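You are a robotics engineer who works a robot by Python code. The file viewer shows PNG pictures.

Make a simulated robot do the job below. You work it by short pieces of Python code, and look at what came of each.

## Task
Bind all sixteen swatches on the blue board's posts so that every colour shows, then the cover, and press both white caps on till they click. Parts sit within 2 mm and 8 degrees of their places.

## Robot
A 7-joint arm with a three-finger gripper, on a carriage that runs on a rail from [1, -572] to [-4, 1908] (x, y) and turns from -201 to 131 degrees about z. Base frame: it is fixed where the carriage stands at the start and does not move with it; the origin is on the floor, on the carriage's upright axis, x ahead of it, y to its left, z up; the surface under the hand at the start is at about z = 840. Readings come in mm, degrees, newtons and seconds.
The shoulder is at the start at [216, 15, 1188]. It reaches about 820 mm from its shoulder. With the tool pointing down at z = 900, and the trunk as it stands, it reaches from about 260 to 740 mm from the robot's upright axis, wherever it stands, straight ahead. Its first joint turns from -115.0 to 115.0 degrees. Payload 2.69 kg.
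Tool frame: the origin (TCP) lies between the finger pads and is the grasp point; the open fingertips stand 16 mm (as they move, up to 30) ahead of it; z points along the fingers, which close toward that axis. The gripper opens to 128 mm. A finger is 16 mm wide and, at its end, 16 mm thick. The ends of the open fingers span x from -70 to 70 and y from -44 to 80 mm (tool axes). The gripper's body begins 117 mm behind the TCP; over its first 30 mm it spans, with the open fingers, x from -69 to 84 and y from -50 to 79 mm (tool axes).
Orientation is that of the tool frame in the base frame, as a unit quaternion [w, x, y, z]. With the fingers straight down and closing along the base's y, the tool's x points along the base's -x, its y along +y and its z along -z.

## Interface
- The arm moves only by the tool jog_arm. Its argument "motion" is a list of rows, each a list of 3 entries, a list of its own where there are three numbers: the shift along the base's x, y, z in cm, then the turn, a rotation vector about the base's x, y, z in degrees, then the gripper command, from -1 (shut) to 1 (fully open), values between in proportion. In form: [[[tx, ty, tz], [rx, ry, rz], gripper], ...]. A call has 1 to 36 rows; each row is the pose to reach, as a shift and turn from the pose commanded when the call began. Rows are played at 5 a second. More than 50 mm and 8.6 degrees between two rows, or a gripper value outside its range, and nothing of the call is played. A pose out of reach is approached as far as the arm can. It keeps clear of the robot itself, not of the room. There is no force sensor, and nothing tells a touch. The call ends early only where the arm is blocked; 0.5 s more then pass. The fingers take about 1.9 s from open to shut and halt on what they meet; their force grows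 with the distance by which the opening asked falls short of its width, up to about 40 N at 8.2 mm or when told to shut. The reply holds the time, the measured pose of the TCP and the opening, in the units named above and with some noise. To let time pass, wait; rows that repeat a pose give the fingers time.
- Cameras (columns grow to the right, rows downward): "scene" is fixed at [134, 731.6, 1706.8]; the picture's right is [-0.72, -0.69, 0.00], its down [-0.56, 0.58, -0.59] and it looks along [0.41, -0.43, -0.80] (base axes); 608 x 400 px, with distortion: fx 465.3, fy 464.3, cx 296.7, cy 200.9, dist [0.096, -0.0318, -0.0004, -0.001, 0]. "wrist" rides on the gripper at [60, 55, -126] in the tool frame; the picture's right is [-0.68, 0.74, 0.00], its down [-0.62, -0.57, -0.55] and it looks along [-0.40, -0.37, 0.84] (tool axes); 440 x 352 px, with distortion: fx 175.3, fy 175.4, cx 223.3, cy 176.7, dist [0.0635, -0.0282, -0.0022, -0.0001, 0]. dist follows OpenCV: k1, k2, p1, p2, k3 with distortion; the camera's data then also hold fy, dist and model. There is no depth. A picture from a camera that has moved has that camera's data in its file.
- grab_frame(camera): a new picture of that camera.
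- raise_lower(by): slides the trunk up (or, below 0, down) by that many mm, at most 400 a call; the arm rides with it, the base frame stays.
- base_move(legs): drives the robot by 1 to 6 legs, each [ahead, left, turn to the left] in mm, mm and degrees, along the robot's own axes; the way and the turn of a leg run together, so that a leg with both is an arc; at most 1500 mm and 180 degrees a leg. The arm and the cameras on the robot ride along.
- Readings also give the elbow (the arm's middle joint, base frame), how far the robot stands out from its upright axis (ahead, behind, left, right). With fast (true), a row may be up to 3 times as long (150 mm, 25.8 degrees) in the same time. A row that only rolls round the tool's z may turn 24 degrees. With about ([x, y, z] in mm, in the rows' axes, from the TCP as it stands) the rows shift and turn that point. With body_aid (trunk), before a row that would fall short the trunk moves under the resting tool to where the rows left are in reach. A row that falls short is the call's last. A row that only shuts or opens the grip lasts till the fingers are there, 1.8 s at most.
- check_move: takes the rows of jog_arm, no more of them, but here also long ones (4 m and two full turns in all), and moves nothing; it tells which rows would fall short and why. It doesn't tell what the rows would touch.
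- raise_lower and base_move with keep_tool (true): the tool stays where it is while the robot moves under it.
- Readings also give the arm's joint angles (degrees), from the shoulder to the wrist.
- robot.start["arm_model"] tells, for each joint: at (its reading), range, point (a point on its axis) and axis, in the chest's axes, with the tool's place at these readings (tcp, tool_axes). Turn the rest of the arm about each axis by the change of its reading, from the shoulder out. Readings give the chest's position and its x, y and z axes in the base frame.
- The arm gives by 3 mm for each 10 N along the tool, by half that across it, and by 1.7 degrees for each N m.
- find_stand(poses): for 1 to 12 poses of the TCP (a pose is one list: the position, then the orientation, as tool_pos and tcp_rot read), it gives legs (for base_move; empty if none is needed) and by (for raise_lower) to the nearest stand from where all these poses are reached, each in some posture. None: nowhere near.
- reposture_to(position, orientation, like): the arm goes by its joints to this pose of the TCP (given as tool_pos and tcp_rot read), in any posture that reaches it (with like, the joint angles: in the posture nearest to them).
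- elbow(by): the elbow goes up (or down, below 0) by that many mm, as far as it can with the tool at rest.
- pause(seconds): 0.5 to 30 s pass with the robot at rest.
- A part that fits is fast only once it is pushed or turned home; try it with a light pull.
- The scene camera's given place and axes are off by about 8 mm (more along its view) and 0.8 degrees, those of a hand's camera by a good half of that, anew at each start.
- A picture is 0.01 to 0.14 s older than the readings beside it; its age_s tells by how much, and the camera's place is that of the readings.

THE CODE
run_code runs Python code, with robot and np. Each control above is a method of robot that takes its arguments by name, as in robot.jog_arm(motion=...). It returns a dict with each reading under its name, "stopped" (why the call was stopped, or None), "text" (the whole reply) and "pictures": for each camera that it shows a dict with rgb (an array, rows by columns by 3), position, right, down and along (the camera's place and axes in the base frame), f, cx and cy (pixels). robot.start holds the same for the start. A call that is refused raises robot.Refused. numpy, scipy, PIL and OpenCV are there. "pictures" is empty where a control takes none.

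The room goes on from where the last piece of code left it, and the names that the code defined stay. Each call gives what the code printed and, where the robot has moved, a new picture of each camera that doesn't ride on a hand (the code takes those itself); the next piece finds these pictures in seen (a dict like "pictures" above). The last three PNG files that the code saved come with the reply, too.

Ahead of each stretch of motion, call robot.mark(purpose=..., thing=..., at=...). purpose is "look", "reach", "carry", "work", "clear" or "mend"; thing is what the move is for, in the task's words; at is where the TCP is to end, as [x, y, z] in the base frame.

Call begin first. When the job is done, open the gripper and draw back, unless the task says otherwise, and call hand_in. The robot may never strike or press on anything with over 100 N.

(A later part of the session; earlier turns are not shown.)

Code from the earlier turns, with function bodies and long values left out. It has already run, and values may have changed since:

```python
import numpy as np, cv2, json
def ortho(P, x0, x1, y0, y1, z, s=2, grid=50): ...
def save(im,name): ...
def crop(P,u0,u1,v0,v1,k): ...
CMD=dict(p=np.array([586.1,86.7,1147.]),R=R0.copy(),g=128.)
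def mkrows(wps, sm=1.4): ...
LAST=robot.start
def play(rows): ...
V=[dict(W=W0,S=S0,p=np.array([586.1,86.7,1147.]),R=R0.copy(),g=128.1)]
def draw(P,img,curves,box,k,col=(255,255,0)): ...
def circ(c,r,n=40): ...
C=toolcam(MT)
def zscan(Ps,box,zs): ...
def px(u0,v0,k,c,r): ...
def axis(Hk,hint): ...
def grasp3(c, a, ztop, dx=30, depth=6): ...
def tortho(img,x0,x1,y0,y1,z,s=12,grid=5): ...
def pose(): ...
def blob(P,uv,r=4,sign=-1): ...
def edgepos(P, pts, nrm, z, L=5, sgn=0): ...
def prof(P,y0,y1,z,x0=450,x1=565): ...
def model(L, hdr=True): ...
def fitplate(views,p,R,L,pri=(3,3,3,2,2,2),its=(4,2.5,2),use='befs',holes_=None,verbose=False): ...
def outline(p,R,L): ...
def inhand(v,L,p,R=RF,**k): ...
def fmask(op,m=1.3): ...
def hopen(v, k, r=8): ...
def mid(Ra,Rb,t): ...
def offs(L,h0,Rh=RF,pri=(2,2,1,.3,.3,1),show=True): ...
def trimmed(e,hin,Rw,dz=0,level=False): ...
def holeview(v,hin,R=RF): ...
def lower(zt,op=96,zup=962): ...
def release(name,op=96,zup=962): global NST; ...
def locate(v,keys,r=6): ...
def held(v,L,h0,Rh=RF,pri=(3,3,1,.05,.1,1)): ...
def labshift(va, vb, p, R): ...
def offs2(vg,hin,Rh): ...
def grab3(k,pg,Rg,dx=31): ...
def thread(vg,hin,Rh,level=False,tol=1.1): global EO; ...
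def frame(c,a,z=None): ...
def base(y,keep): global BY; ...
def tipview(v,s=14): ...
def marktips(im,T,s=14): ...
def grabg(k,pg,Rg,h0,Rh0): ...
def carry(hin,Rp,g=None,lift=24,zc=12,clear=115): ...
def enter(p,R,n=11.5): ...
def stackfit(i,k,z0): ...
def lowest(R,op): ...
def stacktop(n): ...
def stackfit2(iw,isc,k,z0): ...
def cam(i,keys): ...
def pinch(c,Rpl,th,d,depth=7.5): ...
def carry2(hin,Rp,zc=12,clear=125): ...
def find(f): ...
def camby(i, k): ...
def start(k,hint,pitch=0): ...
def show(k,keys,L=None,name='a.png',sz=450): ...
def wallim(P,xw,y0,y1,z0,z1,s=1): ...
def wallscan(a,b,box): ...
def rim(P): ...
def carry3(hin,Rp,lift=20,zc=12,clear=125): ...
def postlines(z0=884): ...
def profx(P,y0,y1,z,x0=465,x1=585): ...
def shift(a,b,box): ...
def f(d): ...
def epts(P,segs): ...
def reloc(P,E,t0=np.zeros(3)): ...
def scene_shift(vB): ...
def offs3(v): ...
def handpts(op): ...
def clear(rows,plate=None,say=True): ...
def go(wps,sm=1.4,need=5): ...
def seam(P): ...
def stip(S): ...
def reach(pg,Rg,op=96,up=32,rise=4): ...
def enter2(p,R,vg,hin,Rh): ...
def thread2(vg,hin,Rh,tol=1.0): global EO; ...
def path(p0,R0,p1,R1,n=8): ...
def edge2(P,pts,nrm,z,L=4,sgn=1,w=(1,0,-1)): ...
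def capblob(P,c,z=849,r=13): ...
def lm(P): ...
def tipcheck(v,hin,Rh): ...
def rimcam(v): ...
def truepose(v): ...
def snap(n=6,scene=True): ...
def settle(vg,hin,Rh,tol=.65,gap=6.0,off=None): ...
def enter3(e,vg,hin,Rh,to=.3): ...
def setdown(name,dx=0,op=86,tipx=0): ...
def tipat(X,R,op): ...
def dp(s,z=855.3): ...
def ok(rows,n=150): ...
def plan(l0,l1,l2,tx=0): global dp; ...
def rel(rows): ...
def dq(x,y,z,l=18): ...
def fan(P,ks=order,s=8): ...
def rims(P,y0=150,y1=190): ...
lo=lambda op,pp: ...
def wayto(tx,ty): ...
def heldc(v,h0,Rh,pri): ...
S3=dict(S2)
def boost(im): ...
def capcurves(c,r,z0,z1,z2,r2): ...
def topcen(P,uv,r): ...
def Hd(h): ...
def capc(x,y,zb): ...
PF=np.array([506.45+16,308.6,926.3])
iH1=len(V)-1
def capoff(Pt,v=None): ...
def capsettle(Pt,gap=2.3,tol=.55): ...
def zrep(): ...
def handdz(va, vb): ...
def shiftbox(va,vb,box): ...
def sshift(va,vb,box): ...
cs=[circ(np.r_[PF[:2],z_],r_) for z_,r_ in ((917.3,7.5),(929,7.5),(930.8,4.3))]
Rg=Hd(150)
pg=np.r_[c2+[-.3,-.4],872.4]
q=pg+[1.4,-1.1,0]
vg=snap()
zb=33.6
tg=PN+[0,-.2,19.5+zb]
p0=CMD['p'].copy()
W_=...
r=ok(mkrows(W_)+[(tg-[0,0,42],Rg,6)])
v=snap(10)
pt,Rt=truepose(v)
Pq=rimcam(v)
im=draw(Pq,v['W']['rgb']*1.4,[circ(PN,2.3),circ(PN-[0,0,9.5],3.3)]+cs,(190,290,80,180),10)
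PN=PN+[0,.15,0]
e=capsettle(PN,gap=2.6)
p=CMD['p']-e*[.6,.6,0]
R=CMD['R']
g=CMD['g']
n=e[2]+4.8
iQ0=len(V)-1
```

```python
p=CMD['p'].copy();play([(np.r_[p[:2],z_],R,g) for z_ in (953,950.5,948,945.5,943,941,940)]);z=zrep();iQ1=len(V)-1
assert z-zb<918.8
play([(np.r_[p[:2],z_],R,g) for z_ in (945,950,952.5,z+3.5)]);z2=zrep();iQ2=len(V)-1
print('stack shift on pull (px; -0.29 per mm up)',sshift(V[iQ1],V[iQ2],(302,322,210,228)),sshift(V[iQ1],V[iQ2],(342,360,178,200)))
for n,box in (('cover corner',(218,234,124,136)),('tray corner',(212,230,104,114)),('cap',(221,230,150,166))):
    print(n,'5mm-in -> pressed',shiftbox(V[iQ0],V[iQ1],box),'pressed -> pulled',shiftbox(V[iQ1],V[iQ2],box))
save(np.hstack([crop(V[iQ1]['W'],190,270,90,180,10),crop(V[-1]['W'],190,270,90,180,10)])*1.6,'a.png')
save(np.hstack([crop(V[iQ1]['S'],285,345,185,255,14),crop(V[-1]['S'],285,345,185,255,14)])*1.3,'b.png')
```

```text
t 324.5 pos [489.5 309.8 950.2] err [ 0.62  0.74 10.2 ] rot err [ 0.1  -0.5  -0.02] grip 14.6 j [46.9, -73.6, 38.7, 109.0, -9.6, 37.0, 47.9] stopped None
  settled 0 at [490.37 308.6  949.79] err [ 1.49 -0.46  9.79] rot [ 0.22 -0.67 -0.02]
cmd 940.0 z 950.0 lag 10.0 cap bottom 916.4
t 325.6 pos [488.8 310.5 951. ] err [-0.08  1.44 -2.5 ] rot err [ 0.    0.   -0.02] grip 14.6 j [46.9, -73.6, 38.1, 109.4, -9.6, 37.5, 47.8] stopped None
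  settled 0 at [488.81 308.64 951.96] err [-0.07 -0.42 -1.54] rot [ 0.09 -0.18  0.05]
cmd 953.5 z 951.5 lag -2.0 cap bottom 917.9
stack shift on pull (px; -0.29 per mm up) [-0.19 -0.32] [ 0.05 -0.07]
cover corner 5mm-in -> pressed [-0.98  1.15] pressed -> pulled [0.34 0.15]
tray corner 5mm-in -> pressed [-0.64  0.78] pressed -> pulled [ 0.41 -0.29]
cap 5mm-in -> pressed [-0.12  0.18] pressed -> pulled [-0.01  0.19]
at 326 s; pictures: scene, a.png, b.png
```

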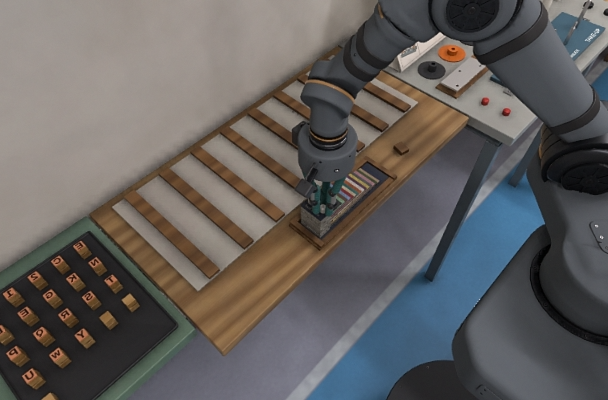

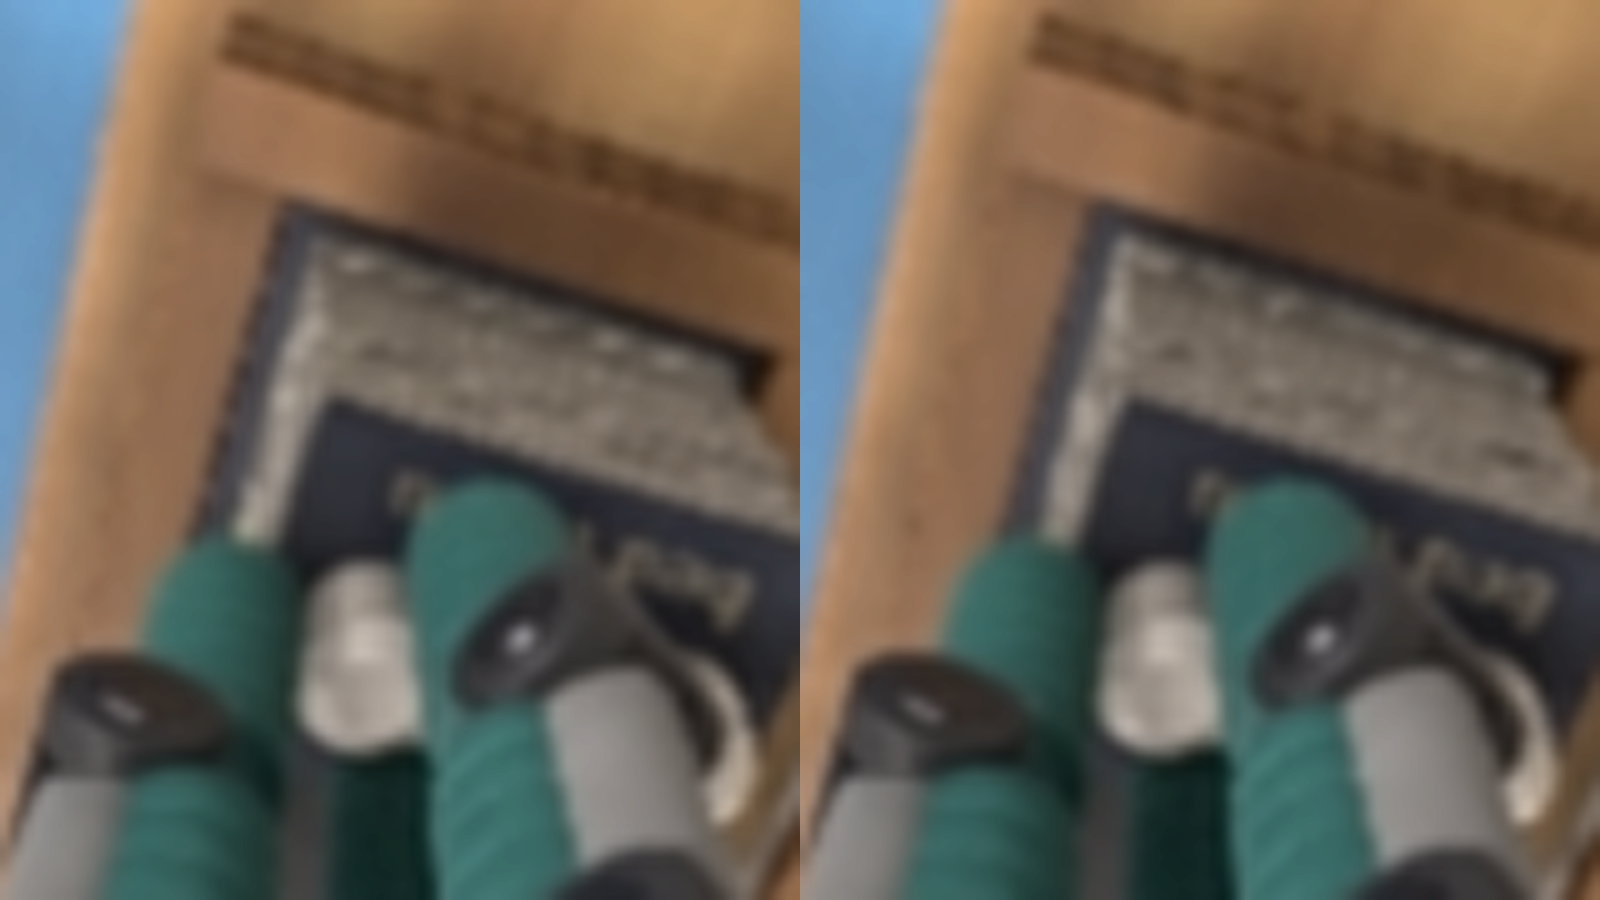

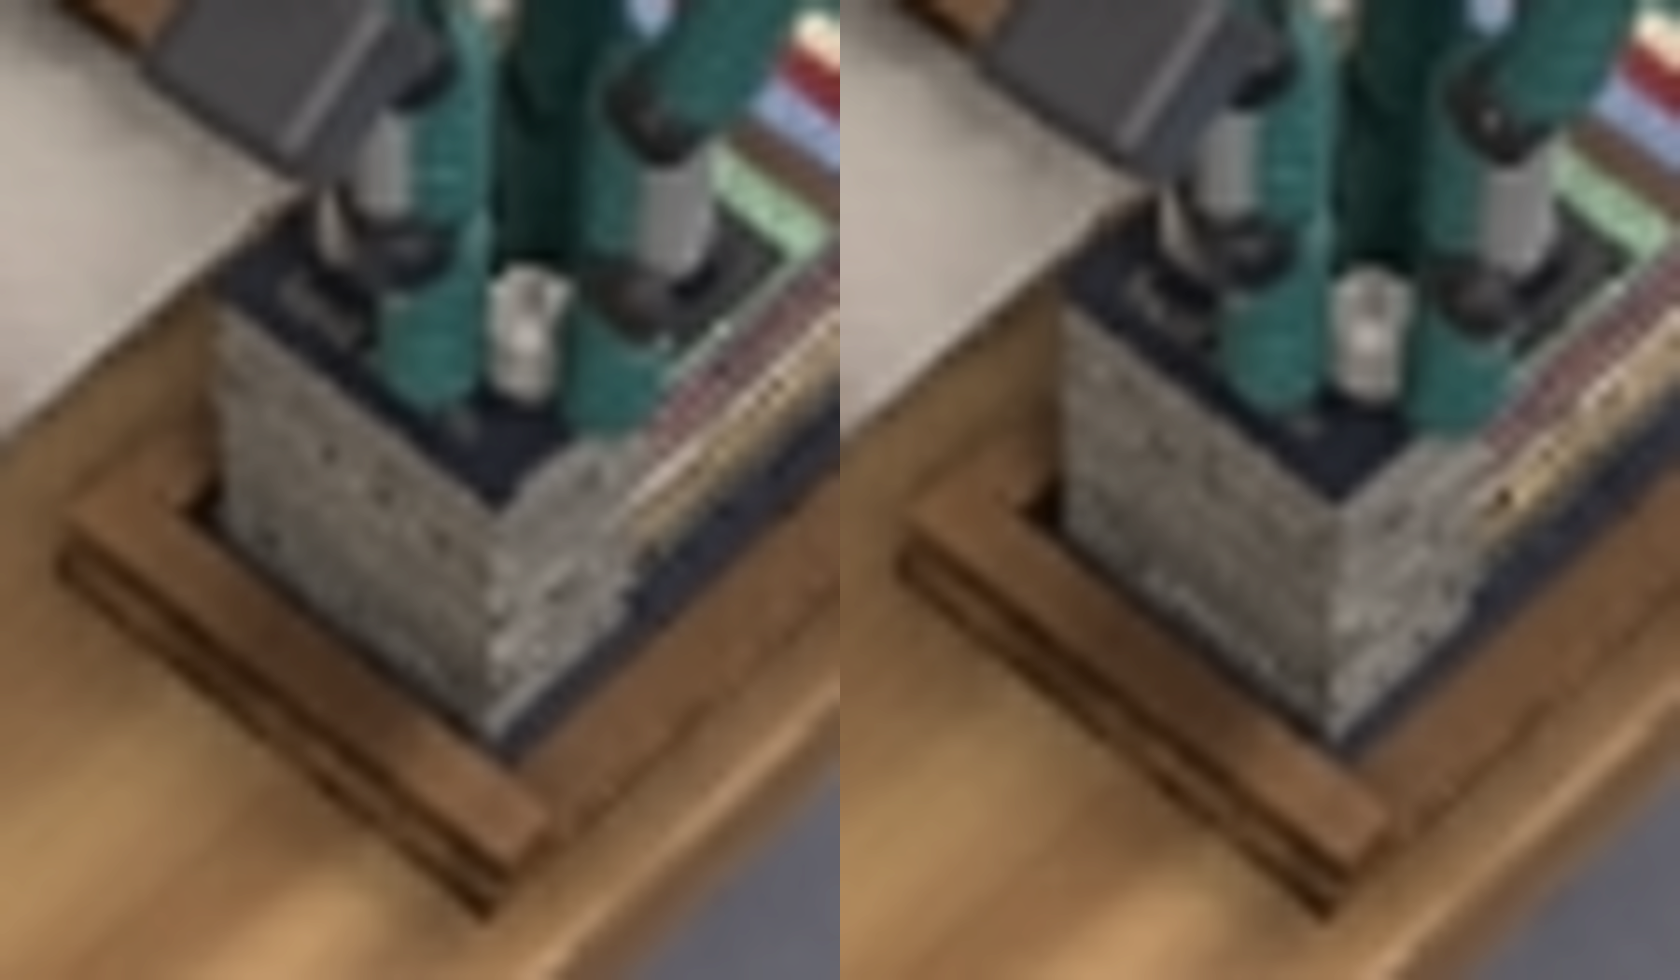

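```python
play([(np.r_[p[:2],955.8],R,g)]);z2=zrep();iQ3=len(V)-1
print('stack shift on pull (px; -0.29 per mm up)',sshift(V[iQ1],V[iQ3],(302,322,210,228)),sshift(V[iQ1],V[iQ3],(342,360,178,200)))
for n,box in (('cover corner',(218,234,124,136)),('tray corner',(212,230,104,114)),('cap',(221,230,150,166))):
    print(n,'pressed -> pulled',shiftbox(V[iQ1],V[iQ3],box))
save(np.hstack([crop(V[iQ1]['S'],285,345,185,255,14),crop(V[-1]['S'],285,345,185,255,14)])*1.3,'b.png')
```

```text
t 326.2 pos [490.  309.3 953.2] err [ 1.12  0.24 -2.6 ] rot err [ 0.22 -0.06  0.09] grip 14.6 j [46.7, -73.3, 37.8, 109.2, -9.7, 38.2, 47.3] stopped None
  settled 0 at [492.05 308.87 952.69] err [ 3.17 -0.19 -3.11] rot [ 0.12 -0.14 -0.06]
cmd 955.8 z 952.9 lag -2.9 cap bottom 919.3
stack shift on pull (px; -0.29 per mm up) [-0.2  -1.39] [-0.11 -0.79]
cover corner pressed -> pulled [0.2 0.2]
tray corner pressed -> pulled [-0.08 -1.55]
cap pressed -> pulled [0.04 0.13]
at 326 s; pictures: scene, b.png
```

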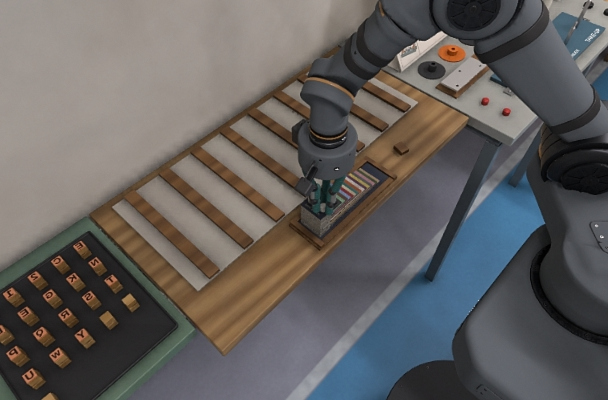

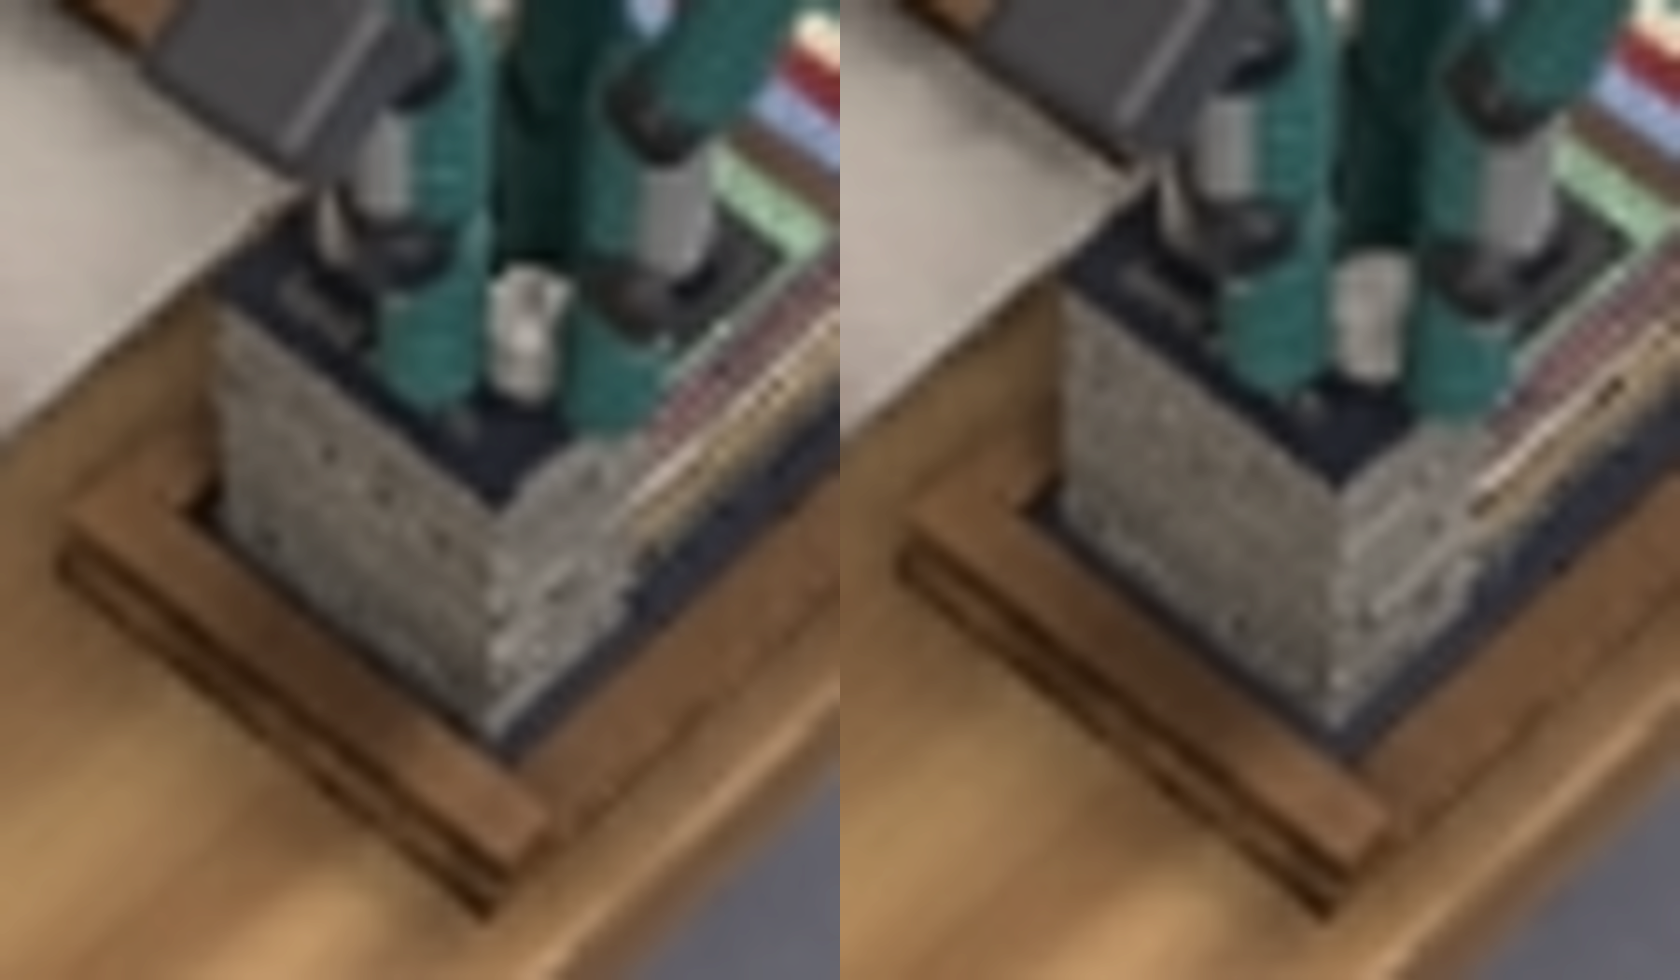

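```python
end=np.array([488,285,1045.])
robot.mark(purpose='clear',thing='second white cap',at=[round(x) for x in end])
play([(np.r_[p[:2],953.5],R,g),(np.r_[p[:2],951.5],R,g),(np.r_[p[:2],950.3],R,g),(np.r_[p[:2],950.3],R,24)])
go([(np.r_[p[:2],968],R,26,12),(np.r_[p[0],p[1]-4,992],R,50,20),(end,R,110,22)],need=3)
v=snap(12);Pq=rimcam(v);S3['rgb']=v['S']['rgb']
cs=[circ(np.r_[Q[:2],z_],r_) for Q in (PF,PN) for z_,r_ in ((916.8,7.5),(928.5,7.5),(930.3,4.3))]
save(cv2.resize(np.clip(v['W']['rgb']*1.2,0,255).astype(np.uint8),(1320,1056),interpolation=cv2.INTER_CUBIC),'a.png')
save(np.hstack([crop(S3,280,410,145,265,8)*1.2,draw(S3,S3['rgb']*1.2,cs,(295,335,185,225),24)]),'b.png')
save(np.hstack([fan(Pq),fan(S3)]),'c.png')
```

```text
t 327.4 pos [486.9 310.4 949.2] err [-1.98  1.34 -1.1 ] rot err [ 0.08 -0.14 -0.02] grip 24.0 j [46.7, -73.6, 38.4, 109.4, -9.5, 37.2, 47.9] stopped None
clearance {'post': 8.3, 'stack': 5.5, 'wall': 99.0, 'low': 921.5}
t 329.8 pos [ 487.7  285.5 1044.2] err [-0.3  0.5 -0.8] rot err [ 0.05 -0.25  0.09] grip 109.9 j [45.5, -68.5, 23.7, 108.2, -14.8, 55.8, 38.7] stopped None
  settled 0 at [ 488.59  284.91 1043.6 ] err [ 0.59 -0.09 -1.4 ] rot [ 0.24 -0.29  0.16]
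   marks x [-1.1  -0.46 -0.67   nan] y [0.97  nan]
at 330 s; pictures: scene, a.png, b.png, c.png
```

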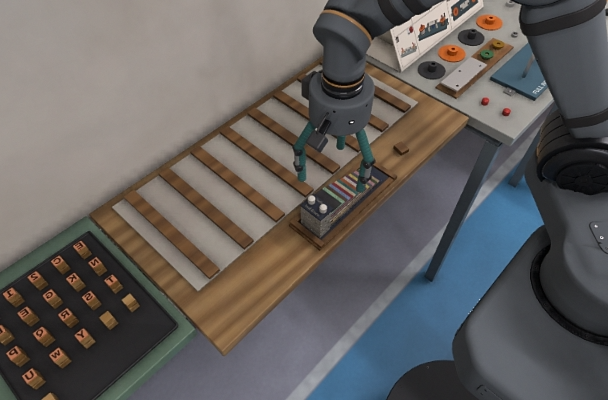

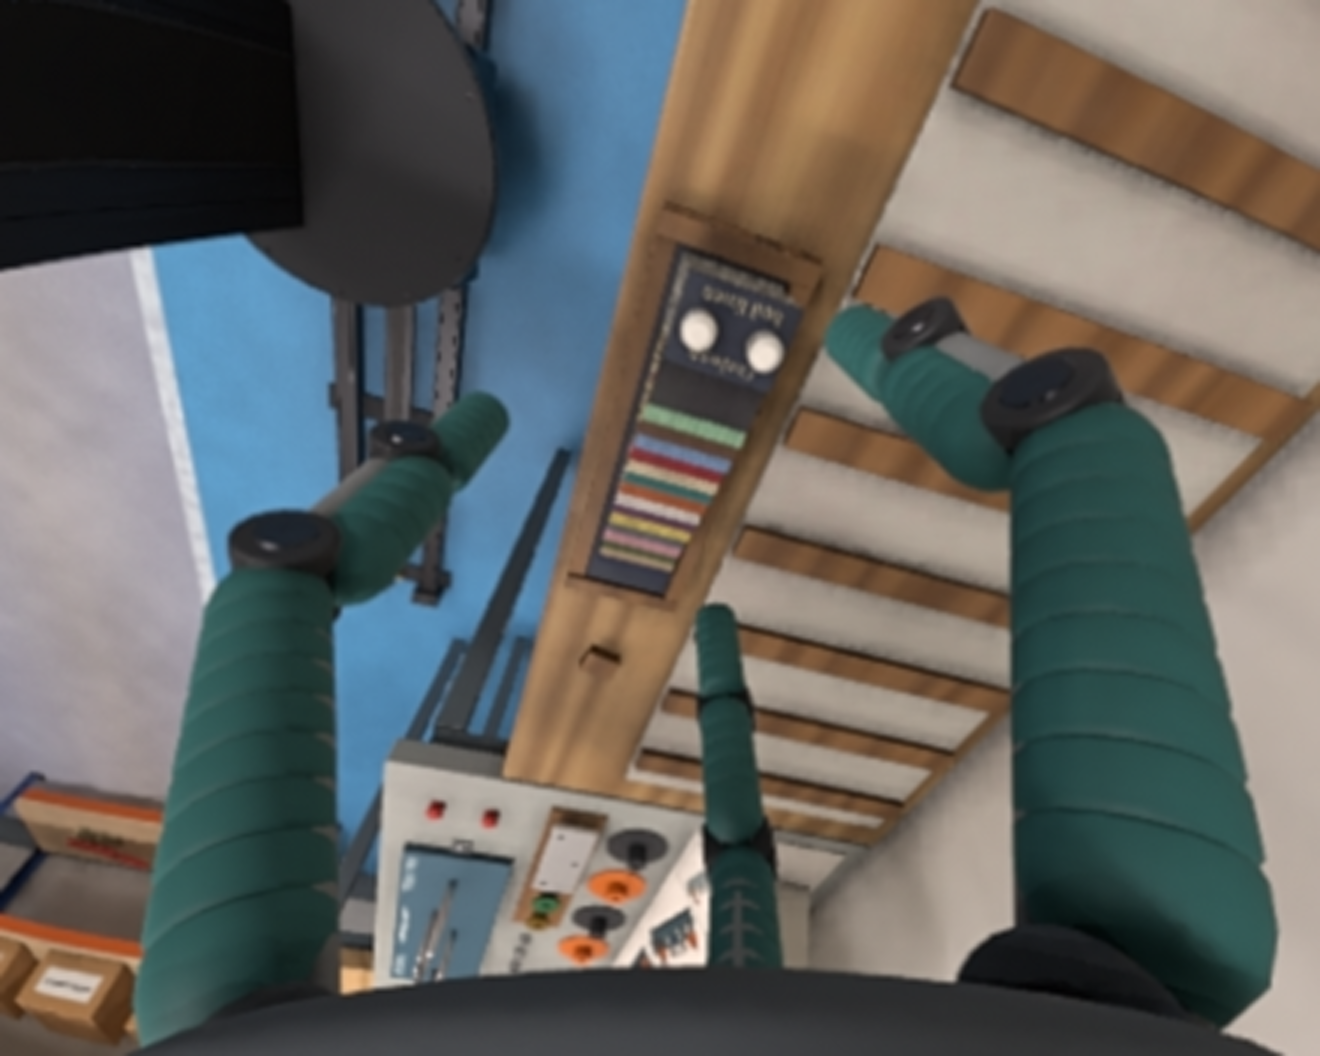

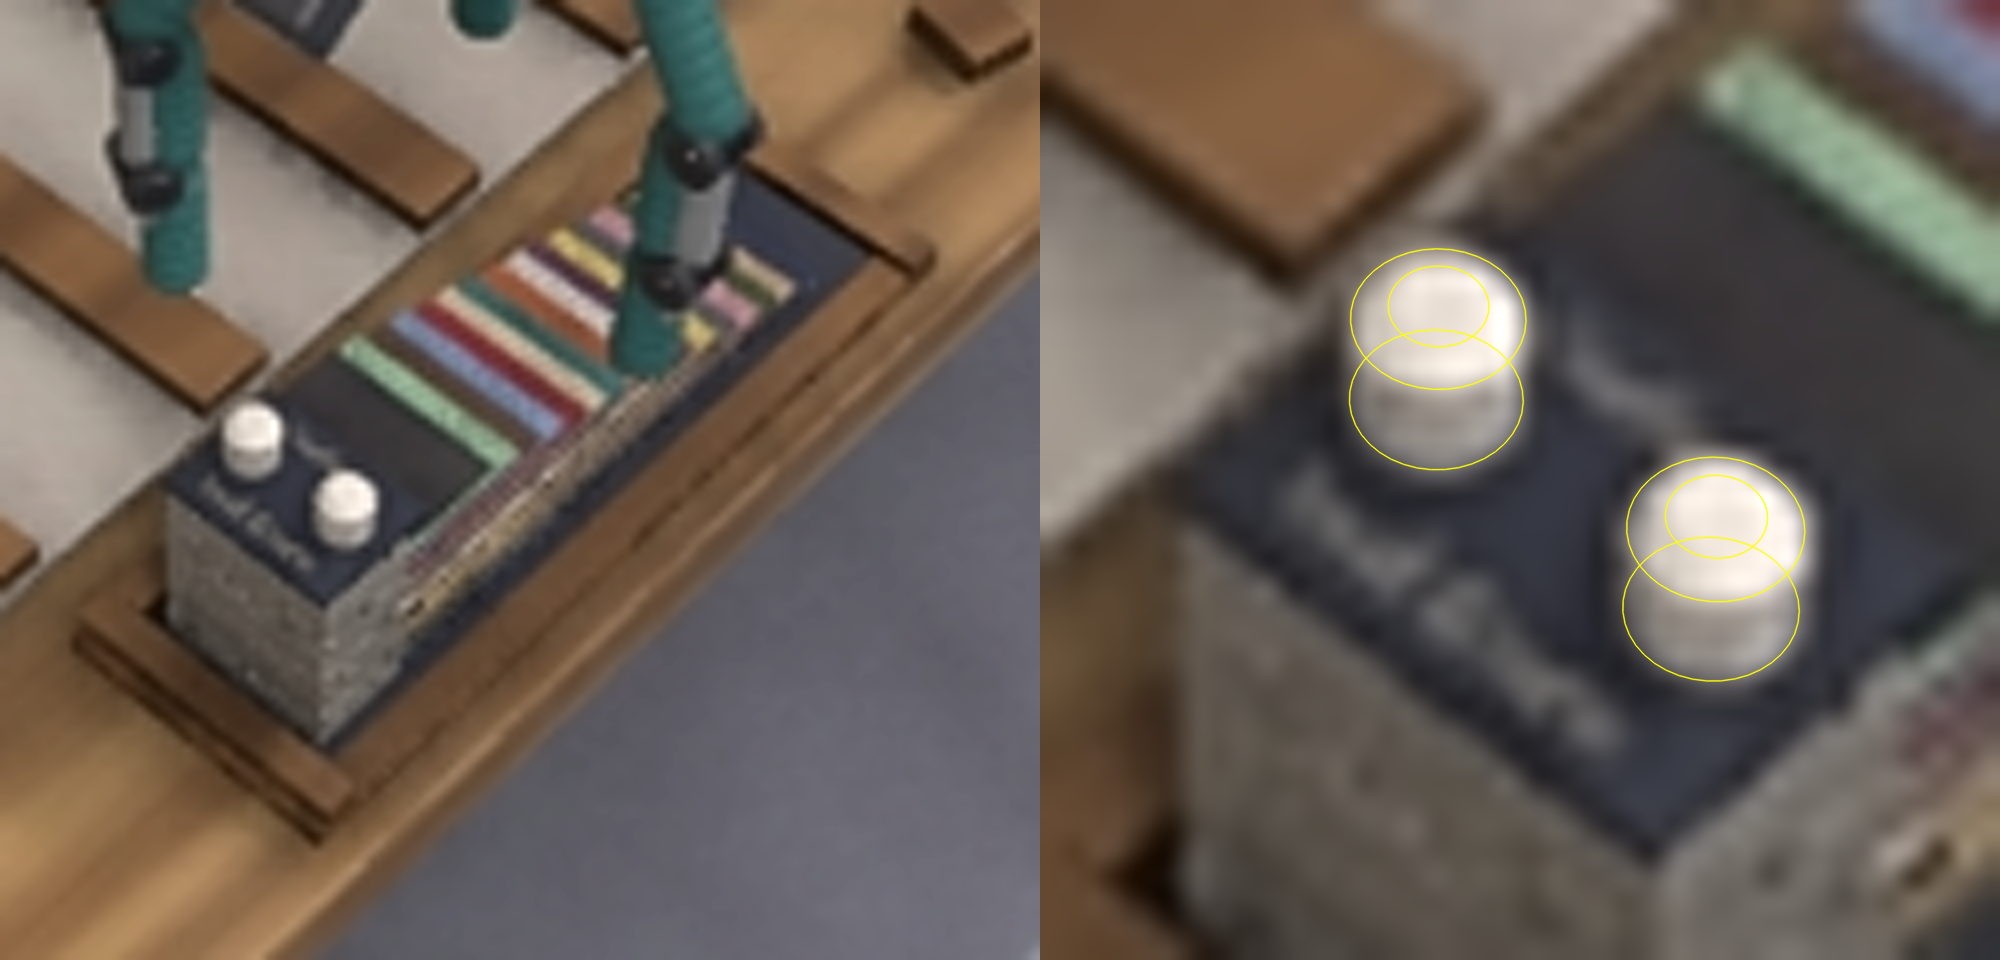

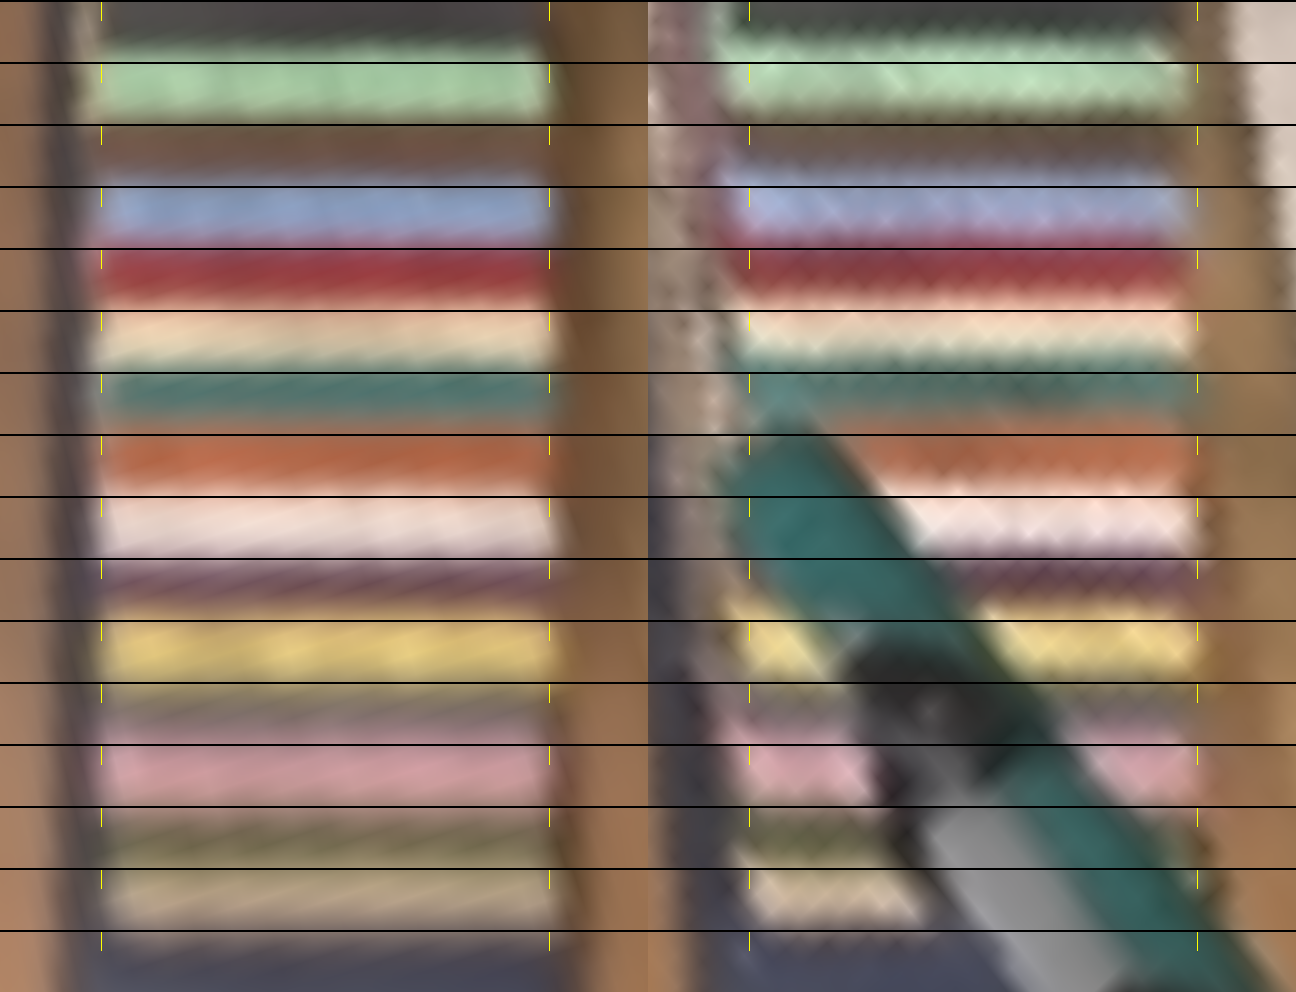

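Request:
hand_in()

```text
Handed in.
```

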